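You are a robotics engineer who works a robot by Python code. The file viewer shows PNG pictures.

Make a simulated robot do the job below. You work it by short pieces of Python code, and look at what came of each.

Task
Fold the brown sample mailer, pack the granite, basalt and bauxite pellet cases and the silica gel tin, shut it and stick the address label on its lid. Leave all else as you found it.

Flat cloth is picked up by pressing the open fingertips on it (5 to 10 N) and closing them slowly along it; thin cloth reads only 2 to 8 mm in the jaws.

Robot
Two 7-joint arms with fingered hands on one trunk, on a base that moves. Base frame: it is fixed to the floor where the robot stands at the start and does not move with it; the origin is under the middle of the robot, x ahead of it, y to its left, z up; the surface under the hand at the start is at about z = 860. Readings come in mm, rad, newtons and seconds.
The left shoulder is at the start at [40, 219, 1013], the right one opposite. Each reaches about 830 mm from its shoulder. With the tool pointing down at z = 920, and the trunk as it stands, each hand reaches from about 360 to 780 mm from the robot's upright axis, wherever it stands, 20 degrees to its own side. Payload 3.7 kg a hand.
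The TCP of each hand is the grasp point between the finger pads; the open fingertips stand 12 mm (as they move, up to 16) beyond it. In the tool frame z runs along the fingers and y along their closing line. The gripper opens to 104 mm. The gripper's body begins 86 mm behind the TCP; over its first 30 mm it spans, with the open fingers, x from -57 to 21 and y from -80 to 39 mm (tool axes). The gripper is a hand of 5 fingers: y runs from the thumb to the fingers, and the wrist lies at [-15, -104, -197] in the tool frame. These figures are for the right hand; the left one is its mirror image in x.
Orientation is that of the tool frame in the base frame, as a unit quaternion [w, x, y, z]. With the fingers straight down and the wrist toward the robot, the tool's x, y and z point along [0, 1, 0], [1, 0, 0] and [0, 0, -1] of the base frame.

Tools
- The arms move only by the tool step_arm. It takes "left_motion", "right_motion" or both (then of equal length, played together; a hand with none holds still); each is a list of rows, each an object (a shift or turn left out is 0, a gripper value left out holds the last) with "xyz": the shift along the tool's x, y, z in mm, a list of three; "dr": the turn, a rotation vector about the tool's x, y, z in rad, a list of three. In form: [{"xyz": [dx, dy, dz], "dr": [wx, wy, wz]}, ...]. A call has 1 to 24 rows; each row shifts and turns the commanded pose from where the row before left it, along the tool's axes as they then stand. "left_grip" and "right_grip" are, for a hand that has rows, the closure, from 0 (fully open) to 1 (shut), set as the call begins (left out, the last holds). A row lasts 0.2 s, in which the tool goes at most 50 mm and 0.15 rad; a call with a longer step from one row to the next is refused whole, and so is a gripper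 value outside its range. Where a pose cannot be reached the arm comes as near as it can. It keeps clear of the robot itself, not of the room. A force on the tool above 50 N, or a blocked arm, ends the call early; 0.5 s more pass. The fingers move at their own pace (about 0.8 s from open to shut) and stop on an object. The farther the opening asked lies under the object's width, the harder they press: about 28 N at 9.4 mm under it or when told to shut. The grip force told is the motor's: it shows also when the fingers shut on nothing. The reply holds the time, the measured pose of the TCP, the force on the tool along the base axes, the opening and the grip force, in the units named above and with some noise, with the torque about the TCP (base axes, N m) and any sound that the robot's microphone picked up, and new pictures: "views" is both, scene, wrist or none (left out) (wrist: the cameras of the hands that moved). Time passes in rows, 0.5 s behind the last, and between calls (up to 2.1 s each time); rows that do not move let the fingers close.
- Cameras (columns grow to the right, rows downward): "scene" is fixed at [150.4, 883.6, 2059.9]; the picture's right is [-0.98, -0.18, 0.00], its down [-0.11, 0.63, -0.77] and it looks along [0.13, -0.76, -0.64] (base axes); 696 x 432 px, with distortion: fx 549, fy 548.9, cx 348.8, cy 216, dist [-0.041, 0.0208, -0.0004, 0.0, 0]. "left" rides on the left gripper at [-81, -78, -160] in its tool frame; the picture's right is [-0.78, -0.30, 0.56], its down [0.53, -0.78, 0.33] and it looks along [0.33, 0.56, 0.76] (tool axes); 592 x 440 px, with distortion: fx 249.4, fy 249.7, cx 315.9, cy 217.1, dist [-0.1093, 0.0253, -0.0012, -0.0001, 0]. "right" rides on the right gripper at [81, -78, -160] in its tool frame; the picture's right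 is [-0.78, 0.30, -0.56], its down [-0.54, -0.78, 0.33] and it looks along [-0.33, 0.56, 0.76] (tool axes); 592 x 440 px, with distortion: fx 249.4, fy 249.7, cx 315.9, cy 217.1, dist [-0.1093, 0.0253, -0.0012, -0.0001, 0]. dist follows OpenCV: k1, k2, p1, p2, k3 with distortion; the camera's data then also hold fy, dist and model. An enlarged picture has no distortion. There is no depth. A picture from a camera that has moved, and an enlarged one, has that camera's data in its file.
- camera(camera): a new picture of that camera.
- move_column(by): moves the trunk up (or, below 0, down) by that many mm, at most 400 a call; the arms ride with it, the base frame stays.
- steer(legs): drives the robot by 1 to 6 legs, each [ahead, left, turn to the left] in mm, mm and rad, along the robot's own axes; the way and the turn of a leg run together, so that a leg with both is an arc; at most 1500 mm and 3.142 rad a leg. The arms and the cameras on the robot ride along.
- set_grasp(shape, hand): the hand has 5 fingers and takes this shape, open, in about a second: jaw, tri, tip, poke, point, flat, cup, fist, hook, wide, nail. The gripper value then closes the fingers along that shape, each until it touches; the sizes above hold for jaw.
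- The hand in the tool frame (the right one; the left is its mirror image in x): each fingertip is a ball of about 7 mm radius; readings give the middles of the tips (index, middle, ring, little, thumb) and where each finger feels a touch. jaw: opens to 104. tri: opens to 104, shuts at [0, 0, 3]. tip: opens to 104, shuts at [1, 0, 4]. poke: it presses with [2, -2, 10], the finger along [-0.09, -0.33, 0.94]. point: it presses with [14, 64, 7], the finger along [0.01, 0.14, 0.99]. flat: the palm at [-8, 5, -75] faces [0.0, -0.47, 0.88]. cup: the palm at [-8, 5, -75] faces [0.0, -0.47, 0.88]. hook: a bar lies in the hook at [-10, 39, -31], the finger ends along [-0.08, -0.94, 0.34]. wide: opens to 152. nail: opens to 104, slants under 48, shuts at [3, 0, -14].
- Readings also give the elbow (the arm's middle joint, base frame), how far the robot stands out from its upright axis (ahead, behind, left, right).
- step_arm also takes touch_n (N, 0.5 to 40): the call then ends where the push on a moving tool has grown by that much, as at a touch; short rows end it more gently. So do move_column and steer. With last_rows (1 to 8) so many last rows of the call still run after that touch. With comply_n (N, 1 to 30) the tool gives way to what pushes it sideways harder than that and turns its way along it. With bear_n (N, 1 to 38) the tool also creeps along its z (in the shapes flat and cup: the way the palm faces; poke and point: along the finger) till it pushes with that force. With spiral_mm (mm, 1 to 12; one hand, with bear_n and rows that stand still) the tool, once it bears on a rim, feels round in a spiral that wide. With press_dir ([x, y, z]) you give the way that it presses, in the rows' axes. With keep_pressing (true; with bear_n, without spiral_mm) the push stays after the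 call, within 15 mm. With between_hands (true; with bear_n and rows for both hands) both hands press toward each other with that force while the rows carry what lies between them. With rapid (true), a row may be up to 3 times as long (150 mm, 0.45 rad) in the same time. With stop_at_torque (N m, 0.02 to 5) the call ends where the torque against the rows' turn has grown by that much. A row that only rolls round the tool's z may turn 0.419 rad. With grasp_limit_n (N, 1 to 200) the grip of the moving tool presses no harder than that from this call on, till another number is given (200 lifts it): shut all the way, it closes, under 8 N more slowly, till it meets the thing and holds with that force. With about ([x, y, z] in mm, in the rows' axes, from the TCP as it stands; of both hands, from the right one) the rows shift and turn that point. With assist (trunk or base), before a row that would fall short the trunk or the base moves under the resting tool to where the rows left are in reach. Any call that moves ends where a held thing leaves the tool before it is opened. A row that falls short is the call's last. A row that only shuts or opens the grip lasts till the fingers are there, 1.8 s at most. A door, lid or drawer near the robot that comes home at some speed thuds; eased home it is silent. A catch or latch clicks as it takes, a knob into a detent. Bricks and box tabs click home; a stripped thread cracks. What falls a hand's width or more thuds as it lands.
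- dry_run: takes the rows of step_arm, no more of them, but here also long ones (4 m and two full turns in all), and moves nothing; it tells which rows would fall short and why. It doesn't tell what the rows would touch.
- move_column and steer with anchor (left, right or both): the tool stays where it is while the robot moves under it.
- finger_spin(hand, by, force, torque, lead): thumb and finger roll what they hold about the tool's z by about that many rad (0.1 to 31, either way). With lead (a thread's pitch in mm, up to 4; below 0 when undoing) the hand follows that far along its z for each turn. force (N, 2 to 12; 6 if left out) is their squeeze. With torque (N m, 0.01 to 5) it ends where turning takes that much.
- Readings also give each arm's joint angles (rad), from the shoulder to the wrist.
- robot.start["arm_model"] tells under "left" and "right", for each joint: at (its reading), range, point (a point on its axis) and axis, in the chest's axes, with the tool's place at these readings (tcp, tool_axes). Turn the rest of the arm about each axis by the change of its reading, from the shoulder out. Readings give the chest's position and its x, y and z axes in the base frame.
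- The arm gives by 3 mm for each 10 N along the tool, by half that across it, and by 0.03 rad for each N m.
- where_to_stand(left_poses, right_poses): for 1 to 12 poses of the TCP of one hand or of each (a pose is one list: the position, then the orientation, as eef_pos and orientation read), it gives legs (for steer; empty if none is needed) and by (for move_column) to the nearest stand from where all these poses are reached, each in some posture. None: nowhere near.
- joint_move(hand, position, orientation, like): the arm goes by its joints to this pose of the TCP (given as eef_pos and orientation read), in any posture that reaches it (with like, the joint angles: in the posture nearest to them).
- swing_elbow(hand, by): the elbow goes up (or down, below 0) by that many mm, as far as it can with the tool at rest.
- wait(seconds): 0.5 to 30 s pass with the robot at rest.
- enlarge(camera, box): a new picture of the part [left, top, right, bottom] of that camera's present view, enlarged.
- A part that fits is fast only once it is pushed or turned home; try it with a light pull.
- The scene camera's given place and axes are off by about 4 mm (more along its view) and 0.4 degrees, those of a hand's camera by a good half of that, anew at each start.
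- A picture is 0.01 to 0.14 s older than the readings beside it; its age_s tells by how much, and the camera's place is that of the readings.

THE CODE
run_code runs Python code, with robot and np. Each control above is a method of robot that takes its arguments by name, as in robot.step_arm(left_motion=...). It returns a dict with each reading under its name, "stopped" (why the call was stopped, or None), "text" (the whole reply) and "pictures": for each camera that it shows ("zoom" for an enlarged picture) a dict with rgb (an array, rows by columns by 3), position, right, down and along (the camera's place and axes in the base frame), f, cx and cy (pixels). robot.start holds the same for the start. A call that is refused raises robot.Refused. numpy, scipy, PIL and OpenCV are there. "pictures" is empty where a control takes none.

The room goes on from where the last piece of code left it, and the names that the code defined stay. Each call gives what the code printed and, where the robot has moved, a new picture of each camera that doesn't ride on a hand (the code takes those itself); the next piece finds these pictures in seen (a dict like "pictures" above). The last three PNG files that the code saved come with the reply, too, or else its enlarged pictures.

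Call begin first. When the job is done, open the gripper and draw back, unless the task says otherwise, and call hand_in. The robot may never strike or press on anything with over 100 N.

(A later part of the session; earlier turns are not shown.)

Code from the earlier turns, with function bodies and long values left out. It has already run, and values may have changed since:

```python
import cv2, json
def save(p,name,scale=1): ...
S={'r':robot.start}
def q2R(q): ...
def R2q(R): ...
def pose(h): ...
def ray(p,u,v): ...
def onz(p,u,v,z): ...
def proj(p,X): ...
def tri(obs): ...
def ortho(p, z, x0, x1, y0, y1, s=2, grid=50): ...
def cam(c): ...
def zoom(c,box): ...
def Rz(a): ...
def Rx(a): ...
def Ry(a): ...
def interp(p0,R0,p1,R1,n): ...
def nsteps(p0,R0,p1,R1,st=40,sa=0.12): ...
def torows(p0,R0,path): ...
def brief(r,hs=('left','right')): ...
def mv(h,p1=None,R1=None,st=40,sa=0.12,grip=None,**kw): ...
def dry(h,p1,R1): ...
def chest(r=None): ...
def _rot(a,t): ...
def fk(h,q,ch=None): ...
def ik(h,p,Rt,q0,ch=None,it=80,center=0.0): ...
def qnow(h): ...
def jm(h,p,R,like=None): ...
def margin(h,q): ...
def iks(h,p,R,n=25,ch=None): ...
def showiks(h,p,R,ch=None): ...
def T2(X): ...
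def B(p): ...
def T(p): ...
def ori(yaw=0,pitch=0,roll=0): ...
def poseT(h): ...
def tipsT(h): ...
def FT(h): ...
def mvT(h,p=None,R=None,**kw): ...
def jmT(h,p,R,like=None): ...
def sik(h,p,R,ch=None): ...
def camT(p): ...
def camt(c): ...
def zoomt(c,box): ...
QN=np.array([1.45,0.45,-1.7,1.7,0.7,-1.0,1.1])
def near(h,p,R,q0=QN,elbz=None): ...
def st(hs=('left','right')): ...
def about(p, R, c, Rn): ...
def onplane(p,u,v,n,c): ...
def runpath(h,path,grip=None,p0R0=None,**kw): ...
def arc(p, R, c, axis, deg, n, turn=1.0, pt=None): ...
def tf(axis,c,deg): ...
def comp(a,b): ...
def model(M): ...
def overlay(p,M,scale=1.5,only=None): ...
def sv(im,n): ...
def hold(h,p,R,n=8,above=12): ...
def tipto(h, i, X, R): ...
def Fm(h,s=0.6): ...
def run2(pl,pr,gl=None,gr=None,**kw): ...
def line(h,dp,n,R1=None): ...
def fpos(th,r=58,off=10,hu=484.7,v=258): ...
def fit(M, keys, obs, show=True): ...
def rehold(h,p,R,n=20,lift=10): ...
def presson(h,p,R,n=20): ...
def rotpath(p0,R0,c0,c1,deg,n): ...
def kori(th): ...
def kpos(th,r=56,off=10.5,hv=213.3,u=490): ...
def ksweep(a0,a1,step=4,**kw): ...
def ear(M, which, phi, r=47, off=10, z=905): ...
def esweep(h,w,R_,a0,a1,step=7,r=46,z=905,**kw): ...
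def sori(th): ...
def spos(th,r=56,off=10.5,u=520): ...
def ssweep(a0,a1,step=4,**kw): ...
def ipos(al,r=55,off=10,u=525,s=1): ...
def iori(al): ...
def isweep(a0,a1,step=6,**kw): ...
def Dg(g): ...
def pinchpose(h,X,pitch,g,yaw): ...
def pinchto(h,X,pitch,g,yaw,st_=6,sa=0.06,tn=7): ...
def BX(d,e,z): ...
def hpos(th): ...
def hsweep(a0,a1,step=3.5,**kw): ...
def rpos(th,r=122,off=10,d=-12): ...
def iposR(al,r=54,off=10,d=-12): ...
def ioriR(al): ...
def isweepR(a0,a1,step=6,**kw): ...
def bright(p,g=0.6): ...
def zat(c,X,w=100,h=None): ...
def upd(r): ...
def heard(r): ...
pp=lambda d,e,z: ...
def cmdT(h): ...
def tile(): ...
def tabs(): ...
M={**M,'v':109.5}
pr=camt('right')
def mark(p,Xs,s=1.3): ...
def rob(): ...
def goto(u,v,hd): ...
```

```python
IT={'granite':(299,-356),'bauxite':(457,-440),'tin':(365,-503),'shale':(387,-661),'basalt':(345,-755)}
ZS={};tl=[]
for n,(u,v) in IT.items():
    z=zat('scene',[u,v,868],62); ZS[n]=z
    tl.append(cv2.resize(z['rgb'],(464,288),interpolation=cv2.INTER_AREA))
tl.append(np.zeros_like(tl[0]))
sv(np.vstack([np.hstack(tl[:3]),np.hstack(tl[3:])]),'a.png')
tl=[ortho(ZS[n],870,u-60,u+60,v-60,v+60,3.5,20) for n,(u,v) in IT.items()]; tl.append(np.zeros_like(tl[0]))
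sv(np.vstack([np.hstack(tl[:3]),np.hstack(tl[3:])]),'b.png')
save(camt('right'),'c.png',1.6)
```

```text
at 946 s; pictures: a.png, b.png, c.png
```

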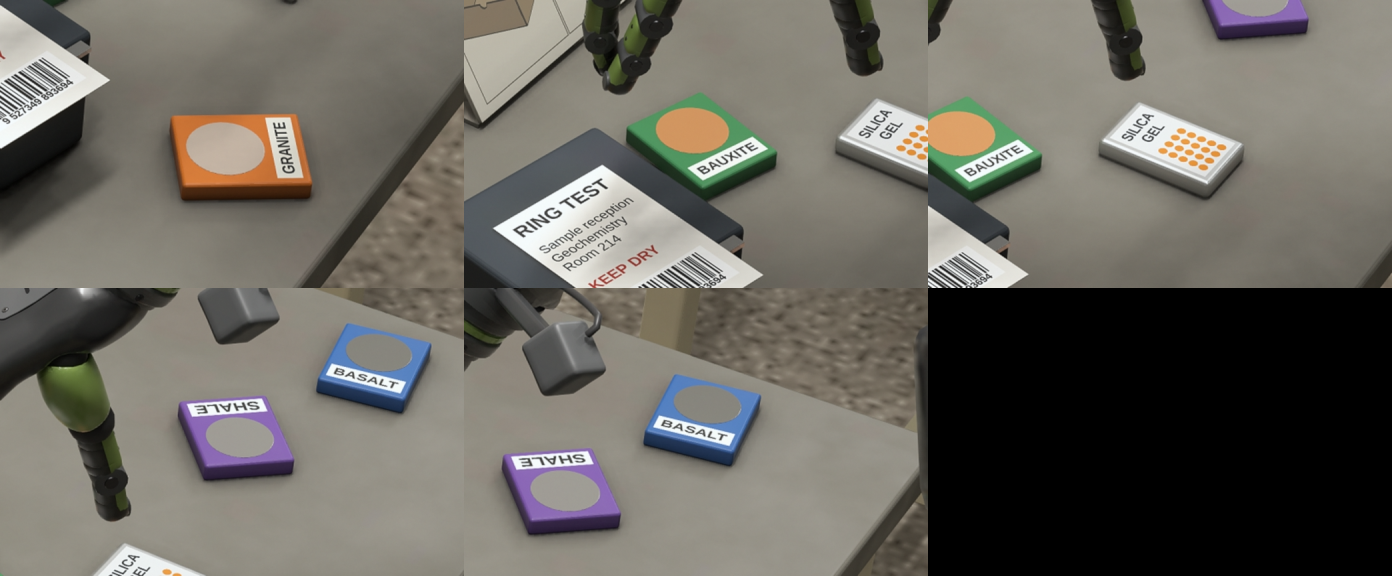

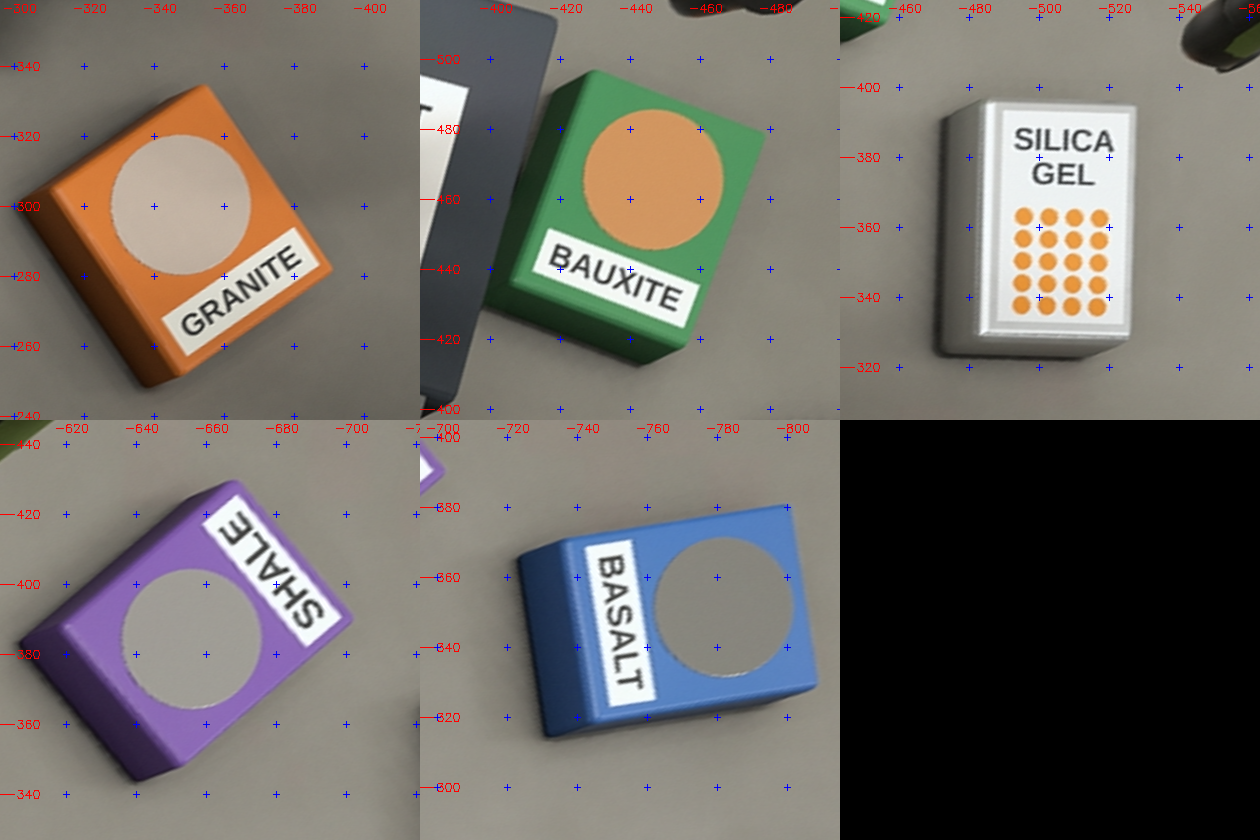

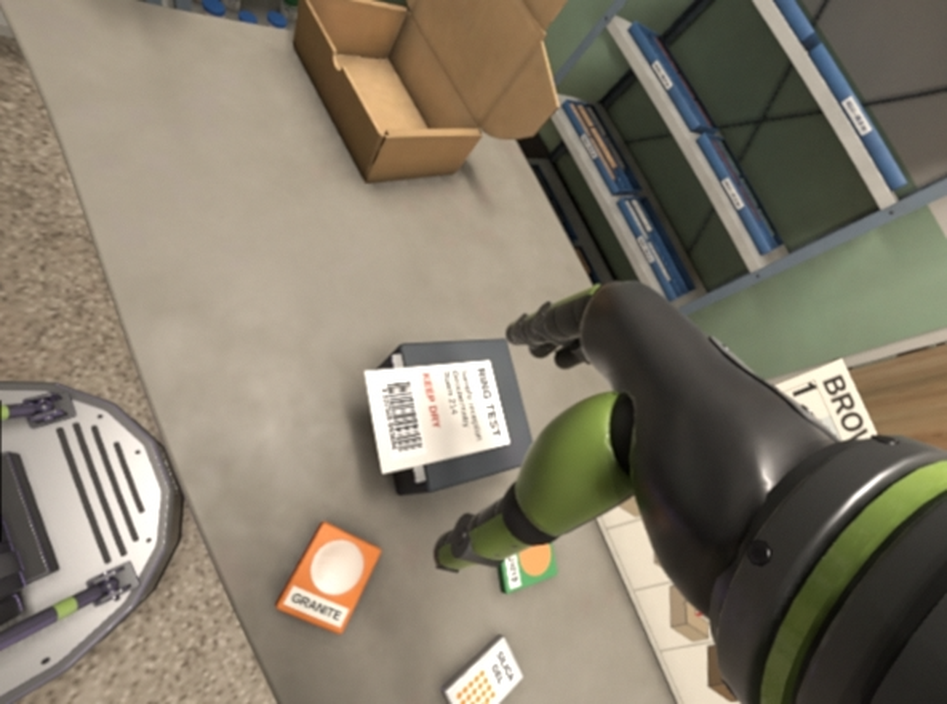

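```python
IT={'granite':(293.6,-348,-55),'bauxite':(457.4,-439.5,69),'tin':(362.1,-502,88.5),'basalt':(349.9,-769,9)}
r=goto(-76,-126,-12)
r=upd(robot.set_grasp(shape='tri',hand='right'))
r=upd(robot.step_arm(right_motion=[{}]*5,right_grip=0.33)); print(r['right_fingertips'],r['right_finger_gap'])
st('right')
q=qnow('right'); print(q)
for yaw,z,p in ((0,1040,(320,-370)),(-30,1020,(300,-350)),(-55,1000,(294,-348)),(-55,872,(294,-348))):
    q=near('right',[*p,z],ori(yaw,0),q)
sik('right',[294,-348,872],ori(-55,0));
```

```text
robot [ -76.8 -129.5  -12.1] None
[[8.2, 42.1, 3.9], [-9.7, 42.1, 4.1], [-25.0, -6.1, -54.7], [-36.6, -7.6, -61.3], [-0.5, -42.3, 3.0]] 71.1
right tri p [ 327.9 -377.  1061.7] z [-0.  0. -1.] y [0.9  0.44 0.  ] F [-0.2  1.   0.2] gap 71.1 gf 0.1 idx [ 362.3 -351.3 1057.8] th [ 290.1 -395.8 1058.7] qm 0.48 elb [  47. -641. 1169.]
  >> left_mean force: [0.0, 0.08, 0.09] | right_mean force: [0.04, -0.06, 0.23]
[ 1.723  0.988 -1.319  2.03   1.56  -1.278  0.431]
right [ 1.764  0.933 -1.407  2.186  1.289 -1.44   1.063] err 0.0 0.000 m 0.33 elb [  63. -629. 1177.]
right [ 1.789  0.721 -1.481  2.257  1.212 -1.805  1.766] err 0.0 0.000 m 0.20 elb [ 117. -591. 1191.]
right [ 1.81   0.567 -1.588  2.175  1.313 -1.987  2.254] err 0.0 0.000 m 0.02 elb [ 151. -556. 1200.]
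right [ 1.576  0.542 -1.815  2.173  0.996 -1.845  2.378] err 0.0 0.000 m 0.16 elb [ 163. -552. 1131.]
[ 1.844  0.445 -2.1    2.173 -2.003  1.605 -0.631] m 0.34 elb [ 172. -527. 1204.] wr [ 222. -271. 1069.]
[ 1.687  0.512 -1.933  2.173  1.057 -1.753  2.435] m 0.25 elb [ 167. -545. 1161.] wr [ 222. -271. 1069.]
[ 0.239 -0.335 -0.336  2.173 -0.893 -1.974  0.534] m 0.03 elb [  28. -260.  849.] wr [ 222. -271. 1069.]
[ 0.244 -0.32  -0.344  2.174  2.261  1.987 -2.597] m 0.02 elb [  29. -265.  848.] wr [ 222. -271. 1069.]
at 952 s; pictures: scene
```

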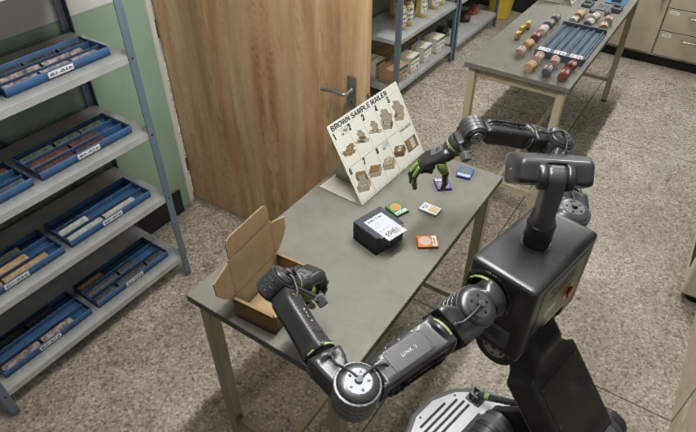

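```python
r=goto(-80,40,-12)
q=qnow('right')
for yaw,z,p in ((-10,1040,(310,-300)),(-35,1020,(300,-340)),(-55,980,(294,-348)),(-55,872,(294,-348))):
    q=near('right',[*p,z],ori(yaw,0),q)
def gp(n,z,xo=-2.0):
    u,v,yaw=IT[n]; R=ori(yaw,0); return np.array([u,v,z])-R@np.array([xo,0,0.]),R
p,R=gp('granite',1030); r=mvT('right',p,ori(-35,0),st=25,sa=0.1)
p,R=gp('granite',930); r=mvT('right',p,R,st=15,sa=0.1,); st('right')
def look(n,s=4):
    u,v,yaw=IT[n]; z=zat('right',[u,v,870],55)
    im=ortho(z,870,u-55,u+55,v-55,v+55,s,20); return z,im
z,im=look('granite'); sv(im,'a.png'); save(camt('right'),'b.png',1.5)
```

```text
robot [-80.7  38.3 -12.2] None
right [ 1.744  1.162 -1.396  2.14   1.287 -1.432  0.951] err 0.0 0.000 m 0.37 elb [  -6. -487. 1163.]
right [ 1.731  1.163 -1.452  2.163  1.137 -1.627  1.344] err 0.0 0.000 m 0.35 elb [  -6. -487. 1161.]
right [ 1.662  1.089 -1.521  2.162  1.041 -1.79   1.729] err 0.0 0.000 m 0.22 elb [  18. -481. 1151.]
right [ 1.449  1.079 -1.665  2.147  0.791 -1.613  1.862] err 0.0 0.000 m 0.37 elb [  20. -480. 1113.]
right tri p [ 292.4 -346.2  928.8] z [-0.  0. -1.] y [ 0.57 -0.82 -0.  ] F [0.  0.4 0.5] gap 71.1 gf 0.2 idx [ 323.3 -376.   924.7] th [ 267.7 -311.8  926. ] qm 0.28 elb [  19. -483. 1130.]
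at 959 s; pictures: scene, a.png, b.png
```

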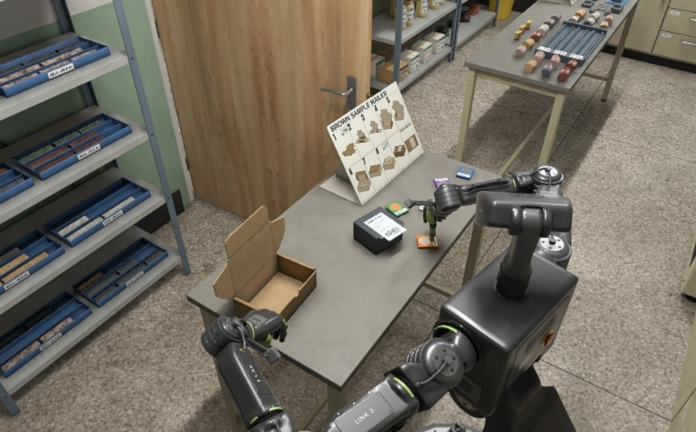

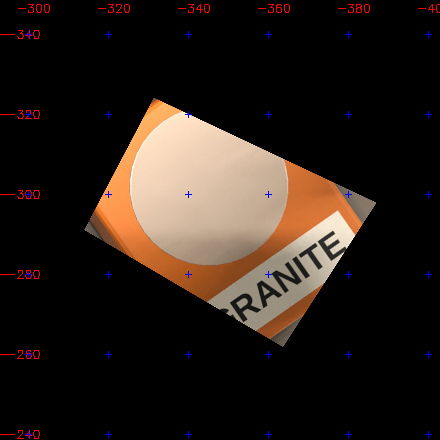

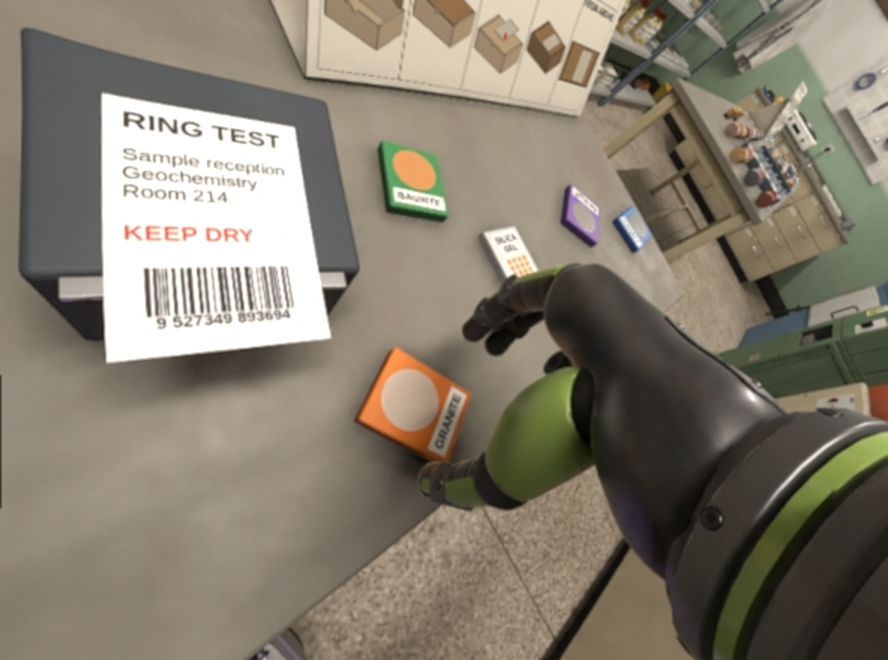

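```python
def pick(n,lim=12):
    p,R=gp(n,882); r=mvT('right',p,R,st=10,touch_n=3)
    if r['stopped']: st('right'); return False
    p,R=gp(n,866); r=mvT('right',p,R,st=1.5,touch_n=2); st('right')
    zt=poseT('right')[0][2]
    r=upd(robot.step_arm(right_motion=[{'xyz':[0,0,-0.8]},{}]))
    r=upd(robot.step_arm(right_motion=[{}]*8,right_grip=1.0,grasp_limit_n=lim)); st('right')
    r=mvT('right',poseT('right')[0]+[0,0,30],R,st=6); st('right'); return True
pick('granite')
save(camt('right'),'a.png',1.5); save(zat('scene',poseT('right')[0],50),'b.png',1.2)
```

```text
right tri p [ 296.2 -346.8  872.5] z [-0. -0. -1.] y [ 0.57 -0.82 -0.  ] F [-0.2  0.3  0.4] gap 71.0 gf 0.0 idx [ 327.  -376.6  868.6] th [ 271.5 -312.4  869.5] qm 0.37 elb [  24. -481. 1107.]
STOPPED: stopped in row 10 (right hand): the force on the tool changed by as much as was asked; the commanded pose now lies on the row's line, as far along as the tool got
  >> right_touch: [-, [-13.0, 42.1, 12.4], -, -, -] | stopped in row 10 (right hand): the force on the tool changed by as much as was asked; the commanded pose now lies on the row's line, as far along as the tool got
right tri p [ 296.3 -346.7  871.8] z [-0.  0. -1.] y [ 0.57 -0.82 -0.  ] F [0.6 0.7 0.2] gap 47.0 gf 12.2 idx [ 319.6 -366.6  867.8] th [ 276.  -318.3  869.1] qm 0.37 elb [  24. -481. 1107.]
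  >> left_mean force: [0.01, -0.06, -0.07] | right_mean force: [-0.06, -0.02, 0.04] | right_touch: [[9.3, 25.0, 4.1], [-7.3, 24.1, 4.5], -, -, [-0.4, -30.3, 2.5]]
right tri p [ 294.8 -346.2  903.5] z [-0.  0. -1.] y [ 0.57 -0.82 -0.  ] F [-0.   0.3 -0.9] gap 47.0 gf 11.9 idx [ 318.1 -366.1  899.5] th [ 274.5 -317.8  900.8] qm 0.31 elb [  21. -483. 1119.]
  >> right_touch: [[9.2, 25.1, 4.6], [-7.6, 23.7, 3.9], -, -, [-0.5, -30.2, 4.1]]
at 968 s; pictures: scene, a.png, b.png
```

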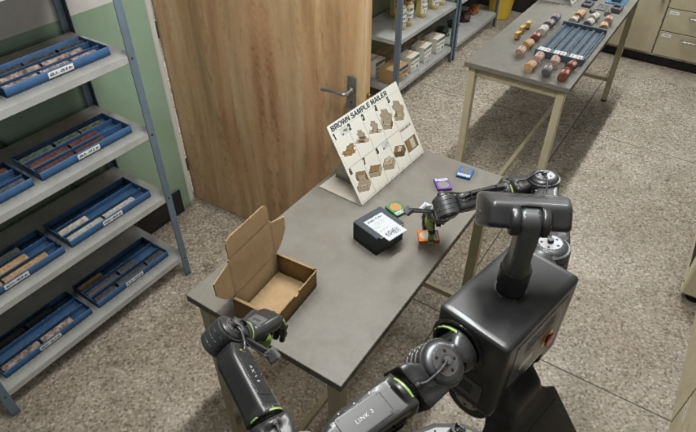

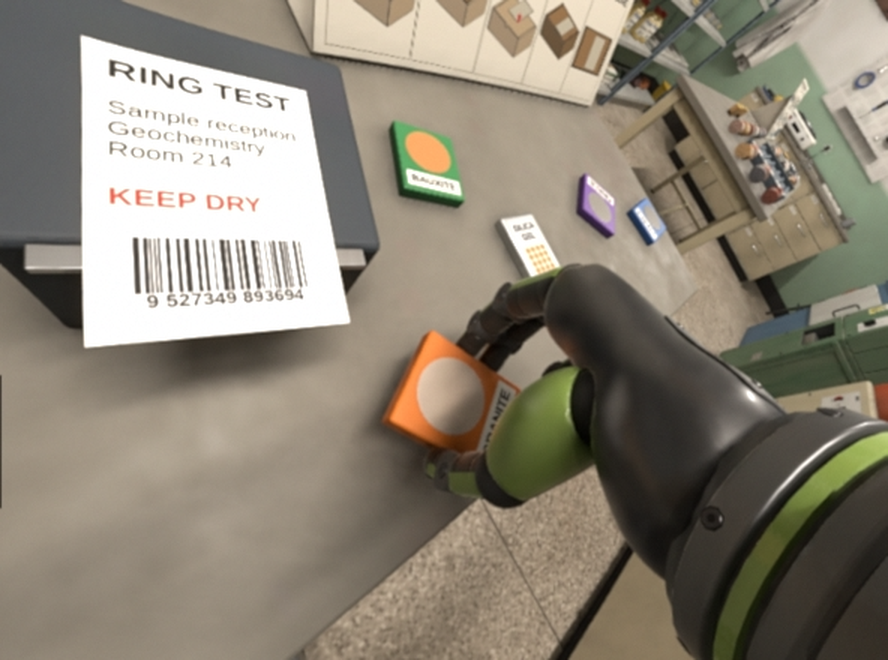

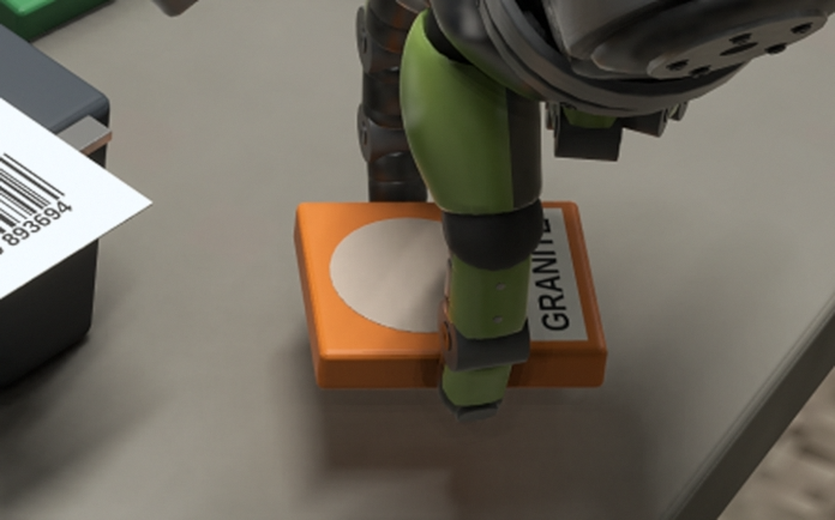

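```python
r=mvT('right',poseT('right')[0]*[1,1,0]+[0,0,990],ori(-45,0),st=15)
r=mvT('right',[330,-320,995],ori(0,0),st=20,sa=0.1)
r=goto(-80,38,20); st('right')
q=qnow('right')
for p,yaw in ((BX(-40,-80,1000),60),(BX(0,0,990),90),(BX(0,0,875),90)): q=near('right',p,ori(yaw,0),q)
r=mvT('right',BX(-40,-80,1000),ori(60,0),st=20,sa=0.1)
r=mvT('right',BX(-5,0,985),ori(90,0),st=15,sa=0.1); st('right')
pr=camt('right'); sv(overlay(pr,M,2,only=['base','F','K']),'a.png')
```

```text
robot [-78.3  38.2  20.1] None
right tri p [458.4 -45.7 993.9] z [ 0.01  0.   -1.  ] y [0.85 0.53 0.01] F [0.7 0.2 0.5] gap 46.0 gf 11.5 idx [479.5 -22.1 990.2] th [429.1 -64.6 990.8] qm 0.46 elb [ 256. -378. 1143.]
  >> right_touch: [[8.9, 23.9, 3.2], [-8.6, 24.4, 4.0], -, -, [0.0, -29.8, 3.4]]
right [ 1.607  0.941 -1.419  1.645  1.599 -1.102  0.014] err 0.0 0.000 m 0.87 elb [ 308. -311. 1145.]
right [ 1.565  0.548 -1.354  1.033  1.898 -1.274 -0.772] err 0.0 0.000 m 0.73 elb [ 348. -194. 1137.]
right [ 1.37   0.546 -1.383  1.026  1.864 -1.098 -0.877] err 0.0 0.000 m 0.91 elb [ 344. -195. 1082.]
right tri p [537.4 108.1 985.3] z [-0.01 -0.01 -1.  ] y [-0.    1.   -0.01] F [0.8 0.4 0.1] gap 46.1 gf 12.2 idx [528.5 138.5 981.3] th [537.7  73.2 982.7] qm 0.72 elb [ 347. -199. 1131.]
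  >> right_touch: [[8.5, 24.0, 3.3], [-9.0, 24.4, 3.5], -, -, [0.0, -30.1, 2.8]]
at 978 s; pictures: scene, a.png
```

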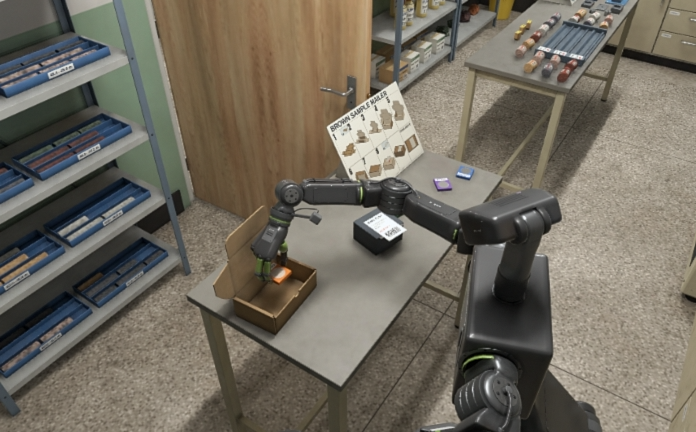

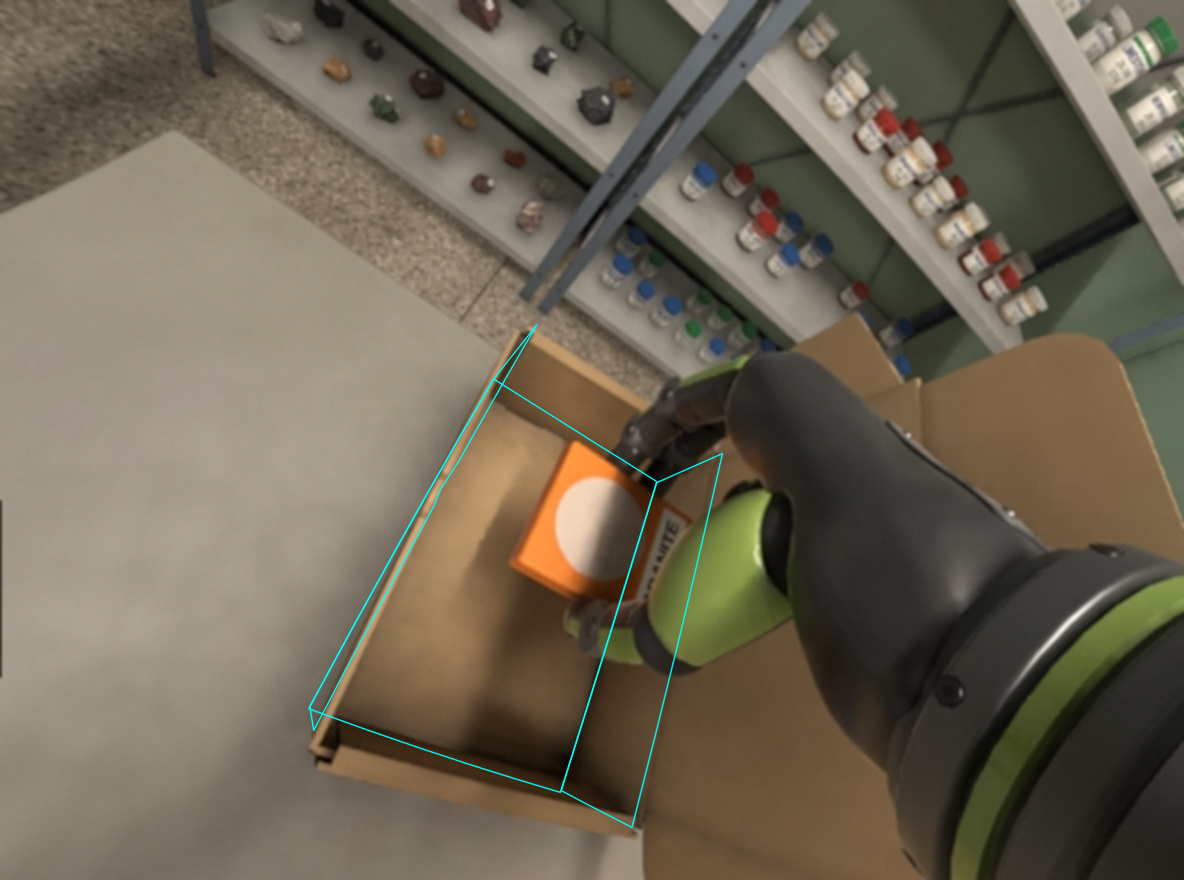

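```python
M=fit({**M,'F':88},['u','v','yaw'],[(pr,'F',1,521/2,334/2),(pr,'F',5,314/2,746/2),(pr,'F',2,440/2,483/2),(pr,'F',4,421/2,520/2),(pr,'K',2,640/2,828/2)])
def place(z,d=0,e=3,gopen=0.38):
    R=ori(90+M['yaw'],0)
    r=mvT('right',BX(d,e,975),R,st=10)
    r=mvT('right',BX(d,e,z+10),R,st=8,touch_n=3)
    if r['stopped']: st('right'); return False
    r=mvT('right',BX(d,e,z-8),R,st=1.5,touch_n=2); st('right')
    if not r['stopped']: return False
    r=upd(robot.step_arm(right_motion=[{}]*6,right_grip=gopen)); st('right')
    r=mvT('right',BX(d,e,z+25),R,st=5); 
    r=mvT('right',BX(d-3,e,995),R,st=15); return True
print(place(874.5))
pr=camt('right'); save(pr,'a.png',1.6); save(zat('scene',BX(0,0,880),70),'b.png',1.2)
```

```text
{'u': 544.8, 'v': 105.4, 'yaw': 4.0} res mm [-0.2 -3.7 -1.2  4.1  2.9 -4.8  0.9  0.   0.5  1.7]
right tri p [544.8 108.4 875.4] z [ 0. -0. -1.] y [-0.07  1.   -0.  ] F [-0.5 -0.1  1.6] gap 46.7 gf 11.8 idx [534.  138.1 871.4] th [545.8  73.7 872.7] qm 0.84 elb [ 346. -185. 1076.]
STOPPED: stopped in row 9 (right hand): the force on the tool changed by as much as was asked; the commanded pose now lies on the row's line, as far along as the tool got
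  >> right_touch: [[8.2, 25.5, 5.3], [-7.8, 24.1, 4.4], -, -, [0.9, -30.6, 3.3]] | stopped in row 9 (right hand): the force on the tool changed by as much as was asked; the commanded pose now lies on the row's line, as far along as the tool got
right tri p [543.7 106.6 875. ] z [ 0. -0. -1.] y [-0.07  1.   -0.  ] F [ 0.5  0.2 -0.6] gap 65.7 gf 0.0 idx [532.1 145.  870.9] th [546.2  66.9 872.7] qm 0.84 elb [ 342. -189. 1078.]
  >> left_mean force: [0.08, 0.04, 0.11] | right_mean force: [-0.19, 0.02, -0.06]
True
at 991 s; pictures: scene, a.png, b.png
```

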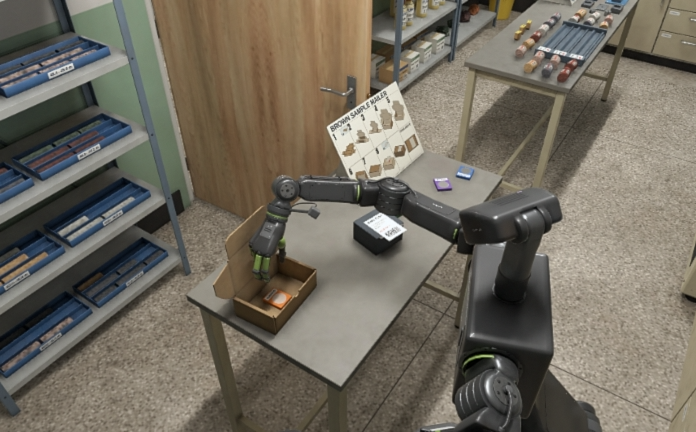

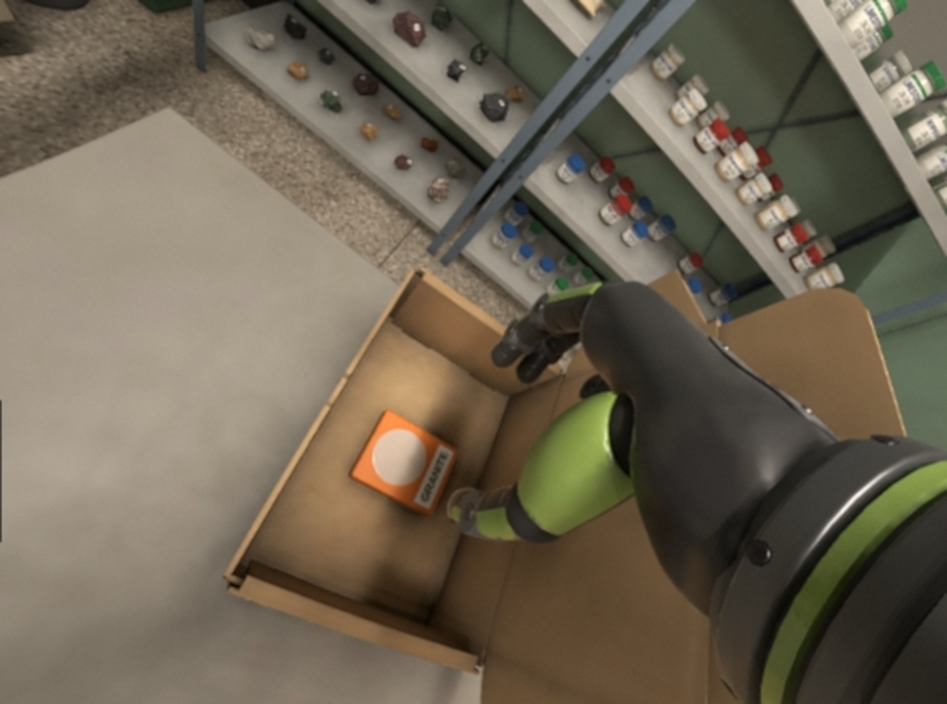

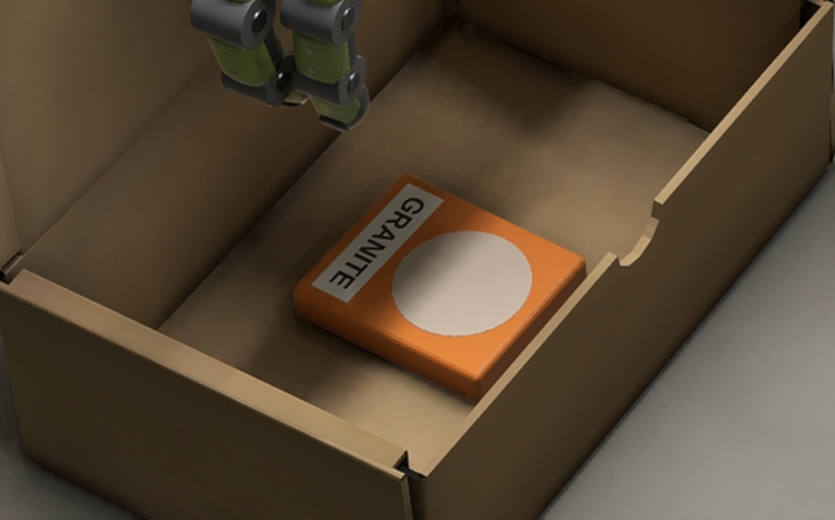

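```python
def rel(a,l,z):
    u,v,h=rob(); return Rz(h)@np.array([a,l,0.])+[u,v,z]
def carry(grip=None):
    r=mvT('right',rel(440,-230,1005),ori(rob()[2]+20,0),st=25,sa=0.1,grip=grip); return r
r=mvT('right',BX(-60,-60,1005),ori(70,0),st=20)
carry(0.33); st('right')
r=goto(-80,-300,-15); st('right'); st('left')
p,R=gp('basalt',1000); near('right',p,R,qnow('right'))
r=mvT('right',p,R,st=25,sa=0.1)
p,R=gp('basalt',925); r=mvT('right',p,R,st=15); st('right')
def look(n,s=4):
    u,v,yaw=IT[n]; z=zat('right',[u,v,870],105)
    im=ortho(z,870,u-55,u+55,v-55,v+55,s,20)
    w,l=(21.5,33.5) if n=='tin' else (26,32)
    q=np.array([Rz(yaw)@np.array([a*w,b*l,0]) for a,b in ((1,1),(1,-1),(-1,-1),(-1,1))])
    cv2.polylines(im,[np.array([[(55-b)*s,(55-a)*s] for a,b,_ in q]).astype(np.int32)],True,(0,255,255),1)
    return z,im
z,im=look('basalt',5); sv(im,'a.png'); save(camt('right'),'b.png',1.5)
```

```text
right tri p [ 412.2  -25.4 1005.5] z [-0.    0.01 -1.  ] y [0.77 0.64 0.  ] F [ 0.3 -0.1 -0.9] gap 70.5 gf 0.1 idx [ 439.4    8.4 1001.6] th [ 378.8  -53.3 1002.9] qm 0.34 elb [ 255. -379. 1144.]
robot [ -81.  -302.8  -16. ] None
right tri p [ 278.5 -644.6 1005.8] z [ 0.    0.01 -1.  ] y [1.   0.07 0.  ] F [ 0.2 -0.5 -0.4] gap 70.5 gf 0.0 idx [ 320.3 -633.3 1001.8] th [ 235.  -647.5 1003.2] qm 0.34 elb [ -54. -836. 1141.]
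left jaw p [ 385.5  -60.3 1009.8] z [ 0.   -0.17 -0.98] y [ 0.03 -0.98  0.17] F [ 0.9  0.5 -0.4] gap 25.8 gf 0.1 idx [ 380.4  -80.1 1009.7] th [ 385.   -40.1 1002.9] qm 0.65 elb [ 131.  196. 1144.]
right [ 1.54   1.141 -1.34   1.608  1.549 -1.127  0.029] err 0.0 0.000 m 0.88 elb [ -37. -831. 1139.]
right tri p [ 349.6 -768.   923.1] z [ 0.  0. -1.] y [0.99 0.16 0.  ] F [-0.1 -0.4 -0.1] gap 70.5 gf 0.2 idx [ 390.3 -752.9  919.1] th [ 306.6 -774.8  920.5] qm 0.88 elb [ -46. -834. 1113.]
at 1001 s; pictures: scene, a.png, b.png
```

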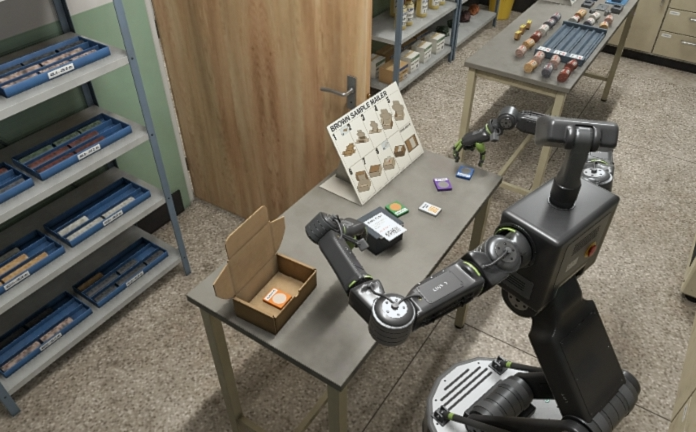

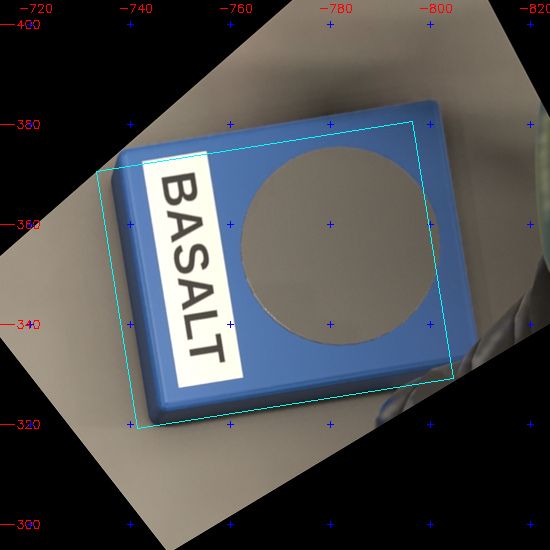

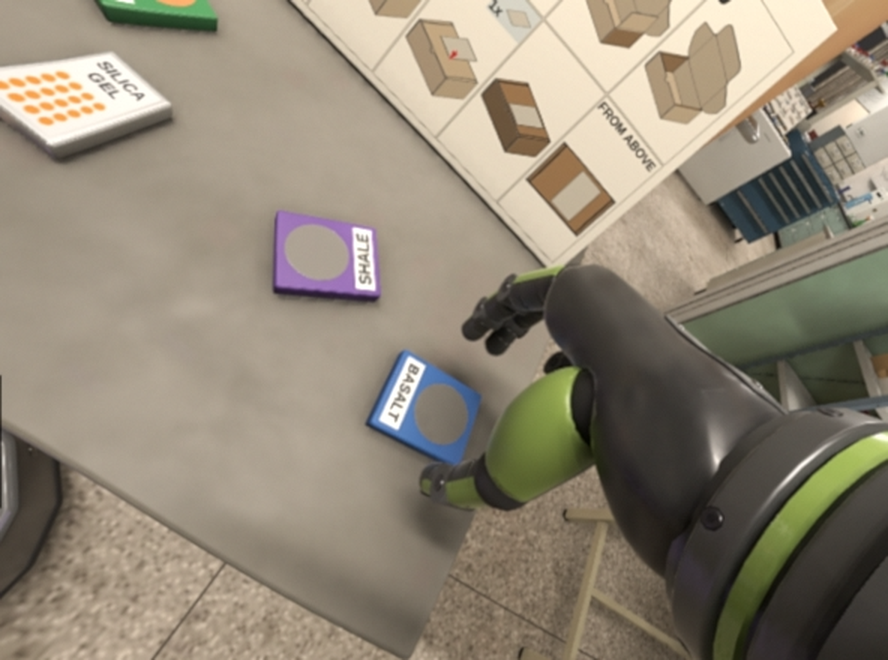

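```python
zc=zoomt('right',[255,0,455,175]); save(zc,'a.png',1.6)
zc2=zoomt('right',[335,85,425,165]); save(zc2,'b.png',1.5)
IT['basalt']=(353.3,-773,9.3)
pick('basalt')
save(camt('right'),'c.png',1.3)
```

```text
right tri p [ 354.8 -769.4  871.7] z [-0. -0. -1.] y [ 0.99  0.17 -0.  ] F [0.1 0.8 0.8] gap 70.4 gf 0.0 idx [ 395.3 -754.   867.4] th [ 311.8 -776.7  869.4] qm 0.94 elb [ -38. -831. 1097.]
STOPPED: stopped in row 11 (right hand): the force on the tool changed by as much as was asked; the commanded pose now lies on the row's line, as far along as the tool got
  >> right_touch: [-, [-11.8, 42.2, 11.9], -, -, -] | stopped in row 11 (right hand): the force on the tool changed by as much as was asked; the commanded pose now lies on the row's line, as far along as the tool got
right tri p [ 354.  -771.3  872.4] z [-0. -0. -1.] y [ 0.99  0.17 -0.  ] F [-0.1 -0.2  0.6] gap 47.3 gf 11.7 idx [ 382.5 -758.1  868.6] th [ 320.4 -777.   868.9] qm 0.94 elb [ -38. -831. 1097.]
  >> left_mean force: [0.02, -0.08, 0.04] | right_mean force: [-0.03, 0.01, 0.34] | right_touch: [[8.1, 24.5, 3.5], [-9.2, 24.7, 4.3], -, -, [0.1, -28.2, 3.4]]
right tri p [ 354.  -771.   903.2] z [-0. -0. -1.] y [ 0.99  0.17 -0.  ] F [ 0.1  0.7 -1.3] gap 47.4 gf 12.3 idx [ 381.2 -756.9  899.3] th [ 320.3 -778.3  900. ] qm 0.92 elb [ -38. -833. 1100.]
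  >> right_touch: [[9.7, 24.8, 3.3], [-8.9, 24.9, 3.6], -, -, [-0.3, -29.1, 2.8]]
at 1011 s; pictures: scene, a.png, b.png, c.png
```

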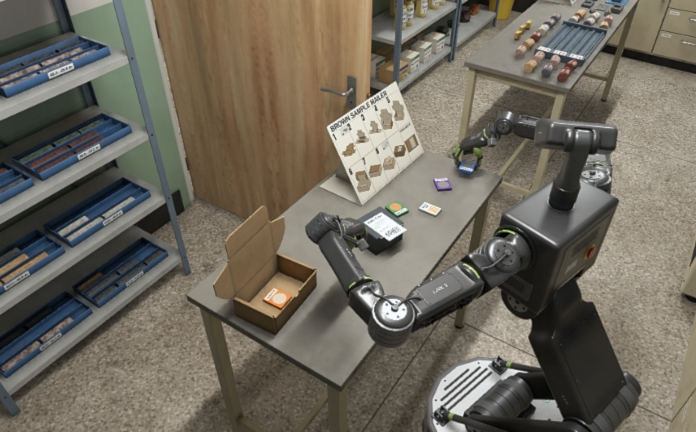

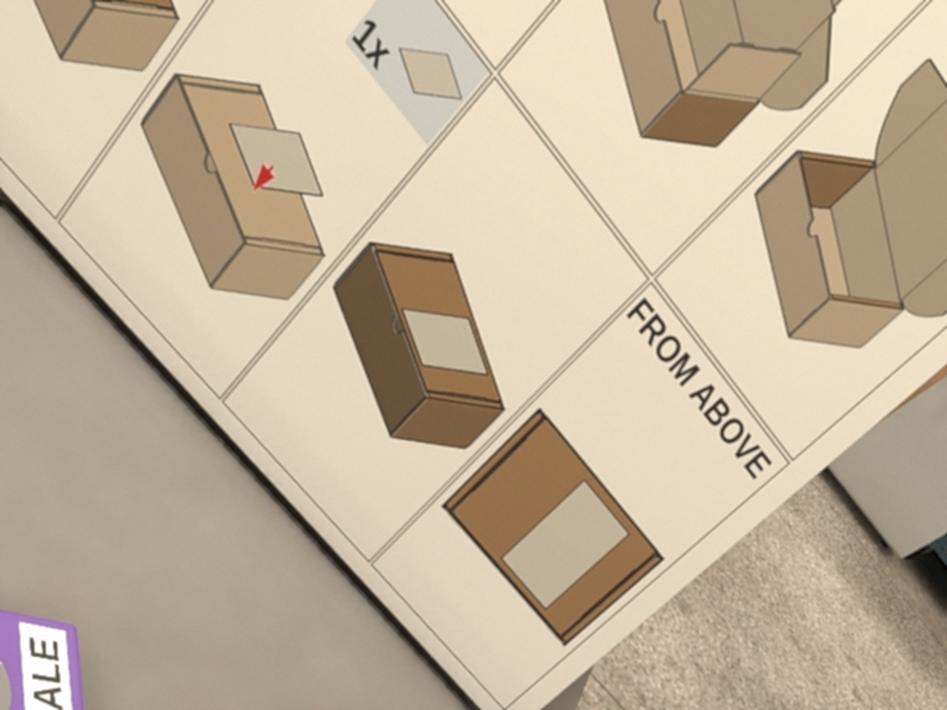

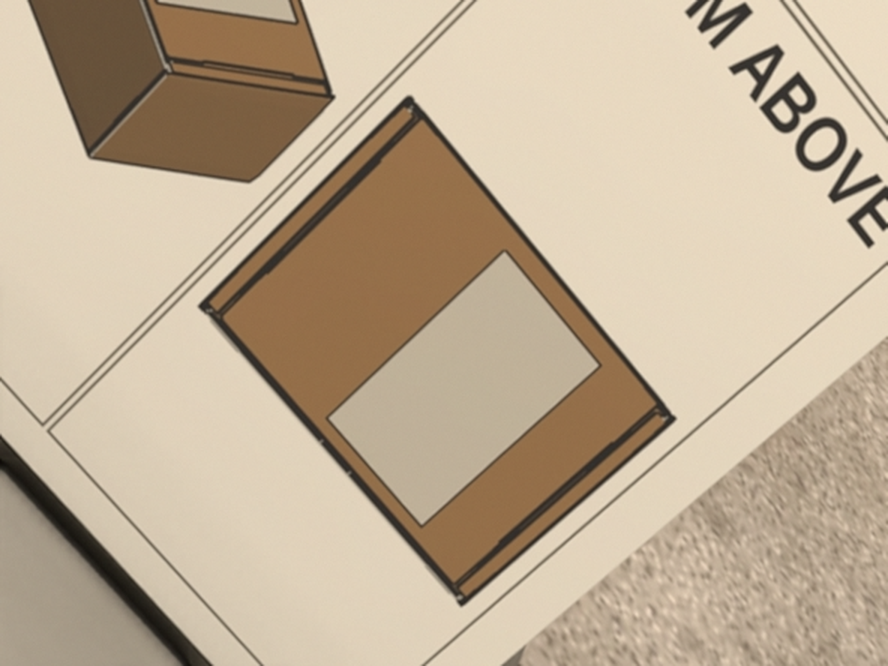

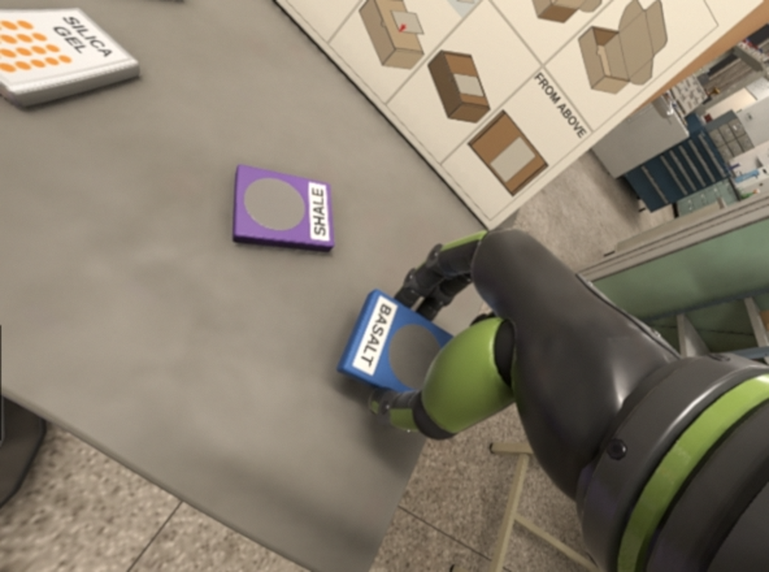

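```python
Hm=cv2.getPerspectiveTransform(np.float32([(200,306),(410,97),(675,418),(462,604)]),np.float32([(-70,103.5),(70,103.5),(70,-103.5),(-70,-103.5)]))
print('label on card (d,e):',cv2.perspectiveTransform(np.float32([[(328,418),(505,250),(601,366),(421,526)]]),Hm).round(1))
def tobox():
    p,R=poseT('right'); r=mvT('right',[p[0],p[1],1000],R,st=15)
    carry(); r=goto(-80,38,20)
    r=mvT('right',BX(-50,-80,1000),ori(65,0),st=20,sa=0.1)
    r=mvT('right',BX(-5,0,990),ori(90+M['yaw'],0),st=15,sa=0.1); st('right')
tobox()
print(place(884.5,d=0,e=2))
save(camt('right'),'a.png',1.5); save(zat('scene',BX(0,0,880),70),'b.png',1.2)
```

```text
label on card (d,e): [[[-58.8  17.3]
  [ 58.8  17.8]
  [ 58.7 -58.1]
  [-59.4 -57.4]]]
robot [-80.9  41.6  20.4] None
right tri p [539.  104.  990.9] z [-0. -0. -1.] y [-0.08  1.   -0.  ] F [-0.5  0.7  0. ] gap 46.1 gf 12.2 idx [528.  133.1 986.4] th [541.6  70.7 987.3] qm 0.63 elb [ 348. -194. 1122.]
  >> right_touch: [[9.0, 25.2, 4.6], [-8.8, 25.7, 4.2], -, -, [-1.0, -28.5, 3.2]]
right tri p [546.3 107.9 887.1] z [ 0.  0. -1.] y [-0.07  1.    0.  ] F [-0.1  0.2  0.4] gap 46.8 gf 12.2 idx [535.4 137.1 882.8] th [548.7  74.7 883.3] qm 0.78 elb [ 341. -192. 1075.]
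STOPPED: stopped in row 8 (right hand): the force on the tool changed by as much as was asked; the commanded pose now lies on the row's line, as far along as the tool got
  >> right_touch: [[8.7, 25.0, 4.2], [-7.9, 25.2, 4.4], -, -, [0.0, -29.5, 3.5]] | stopped in row 8 (right hand): the force on the tool changed by as much as was asked; the commanded pose now lies on the row's line, as far along as the tool got
right tri p [546.4 107.9 886.8] z [ 0.  0. -1.] y [-0.07  1.    0.  ] F [ 0.6 -0.4 -0.3] gap 65.6 gf 0.0 idx [534.7 147.5 882.1] th [548.7  67.  883.6] qm 0.78 elb [ 342. -187. 1073.]
  >> left_mean force: [-0.01, 0.16, 0.11] | right_mean force: [0.03, 0.17, 0.31]
True
at 1033 s; pictures: scene, a.png, b.png
```

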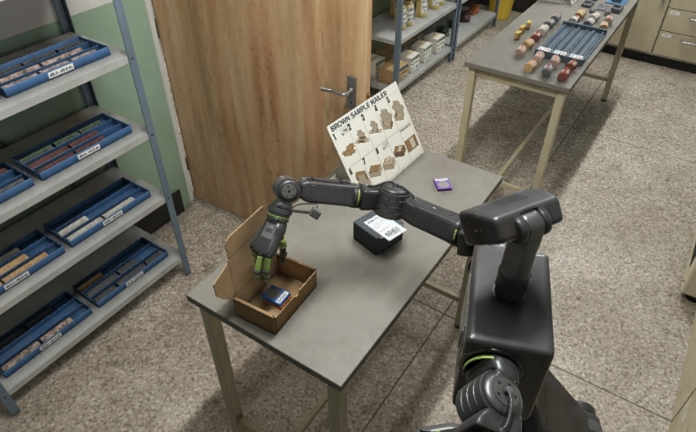

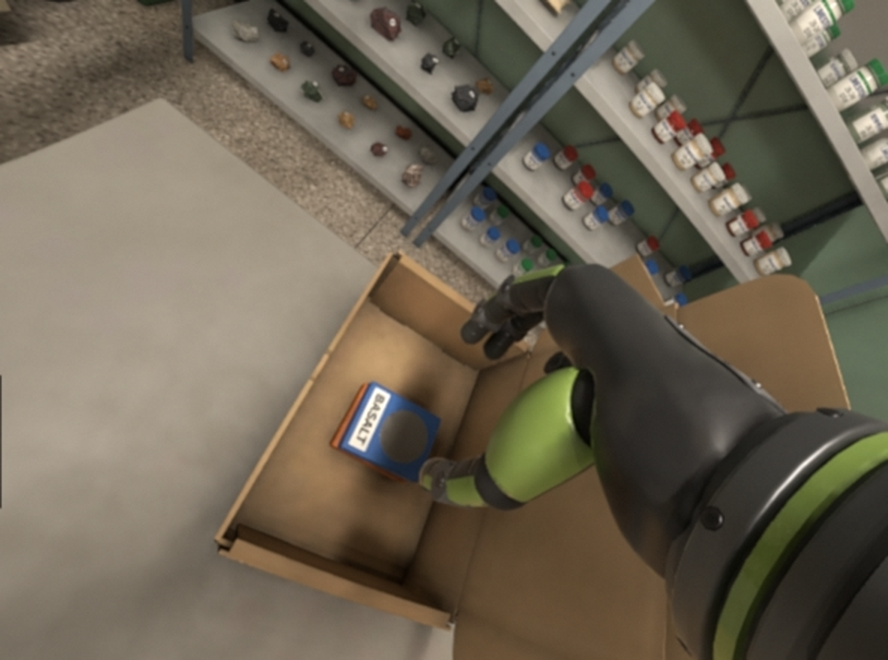

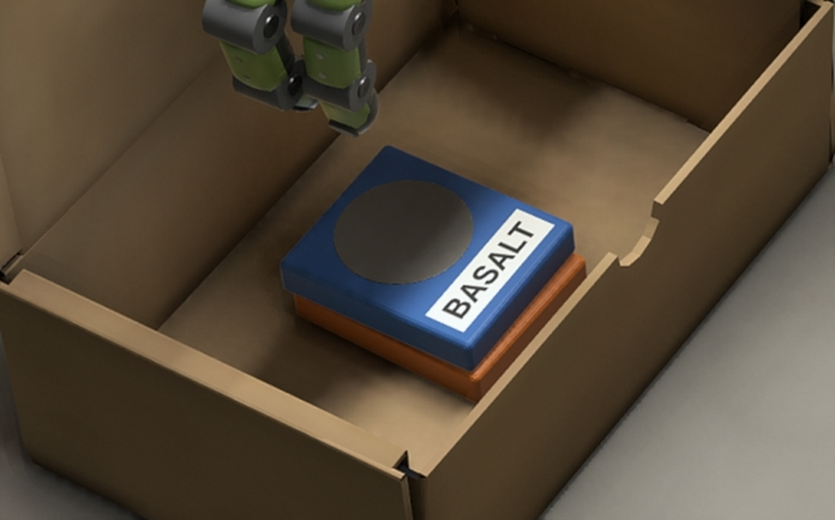

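```python
def toitem(n,stand,g=0.33):
    r=mvT('right',BX(-60,-60,1005),ori(70,0),st=20)
    carry(g); r=goto(*stand)
    p,R=gp(n,1005); q=near('right',p,R,qnow('right')); p2,_=gp(n,872); q2=near('right',p2,R,q)
    assert min(margin('right',q).min(),margin('right',q2).min())>0.15
    r=mvT('right',p,R,st=25,sa=0.1)
    p,R=gp(n,925); r=mvT('right',p,R,st=12,touch_n=4); st('right')
    z,im=look(n,5); sv(im,'a.png'); save(camt('right'),'b.png',1.5)
toitem('bauxite',(-80,-250,-5))
```

```text
robot [ -77.4 -252.8   -5.2] None
right [ 1.488  0.666 -1.219  1.346  1.821 -1.322 -0.64 ] err 0.0 0.000 m 0.68 elb [ 182. -675. 1125.]
right [ 1.256  0.671 -1.277  1.34   1.743 -1.107 -0.764] err 0.0 0.000 m 0.90 elb [ 171. -675. 1065.]
right tri p [ 456.6 -436.8  925.7] z [ 0. -0. -1.] y [ 0.36  0.93 -0.  ] F [-1.4 -0.5  0.4] gap 69.8 gf 0.1 idx [ 463.  -394.9  921.1] th [ 441.1 -475.8  922.8] qm 0.80 elb [ 177. -681. 1084.]
at 1045 s; pictures: scene, a.png, b.png
```

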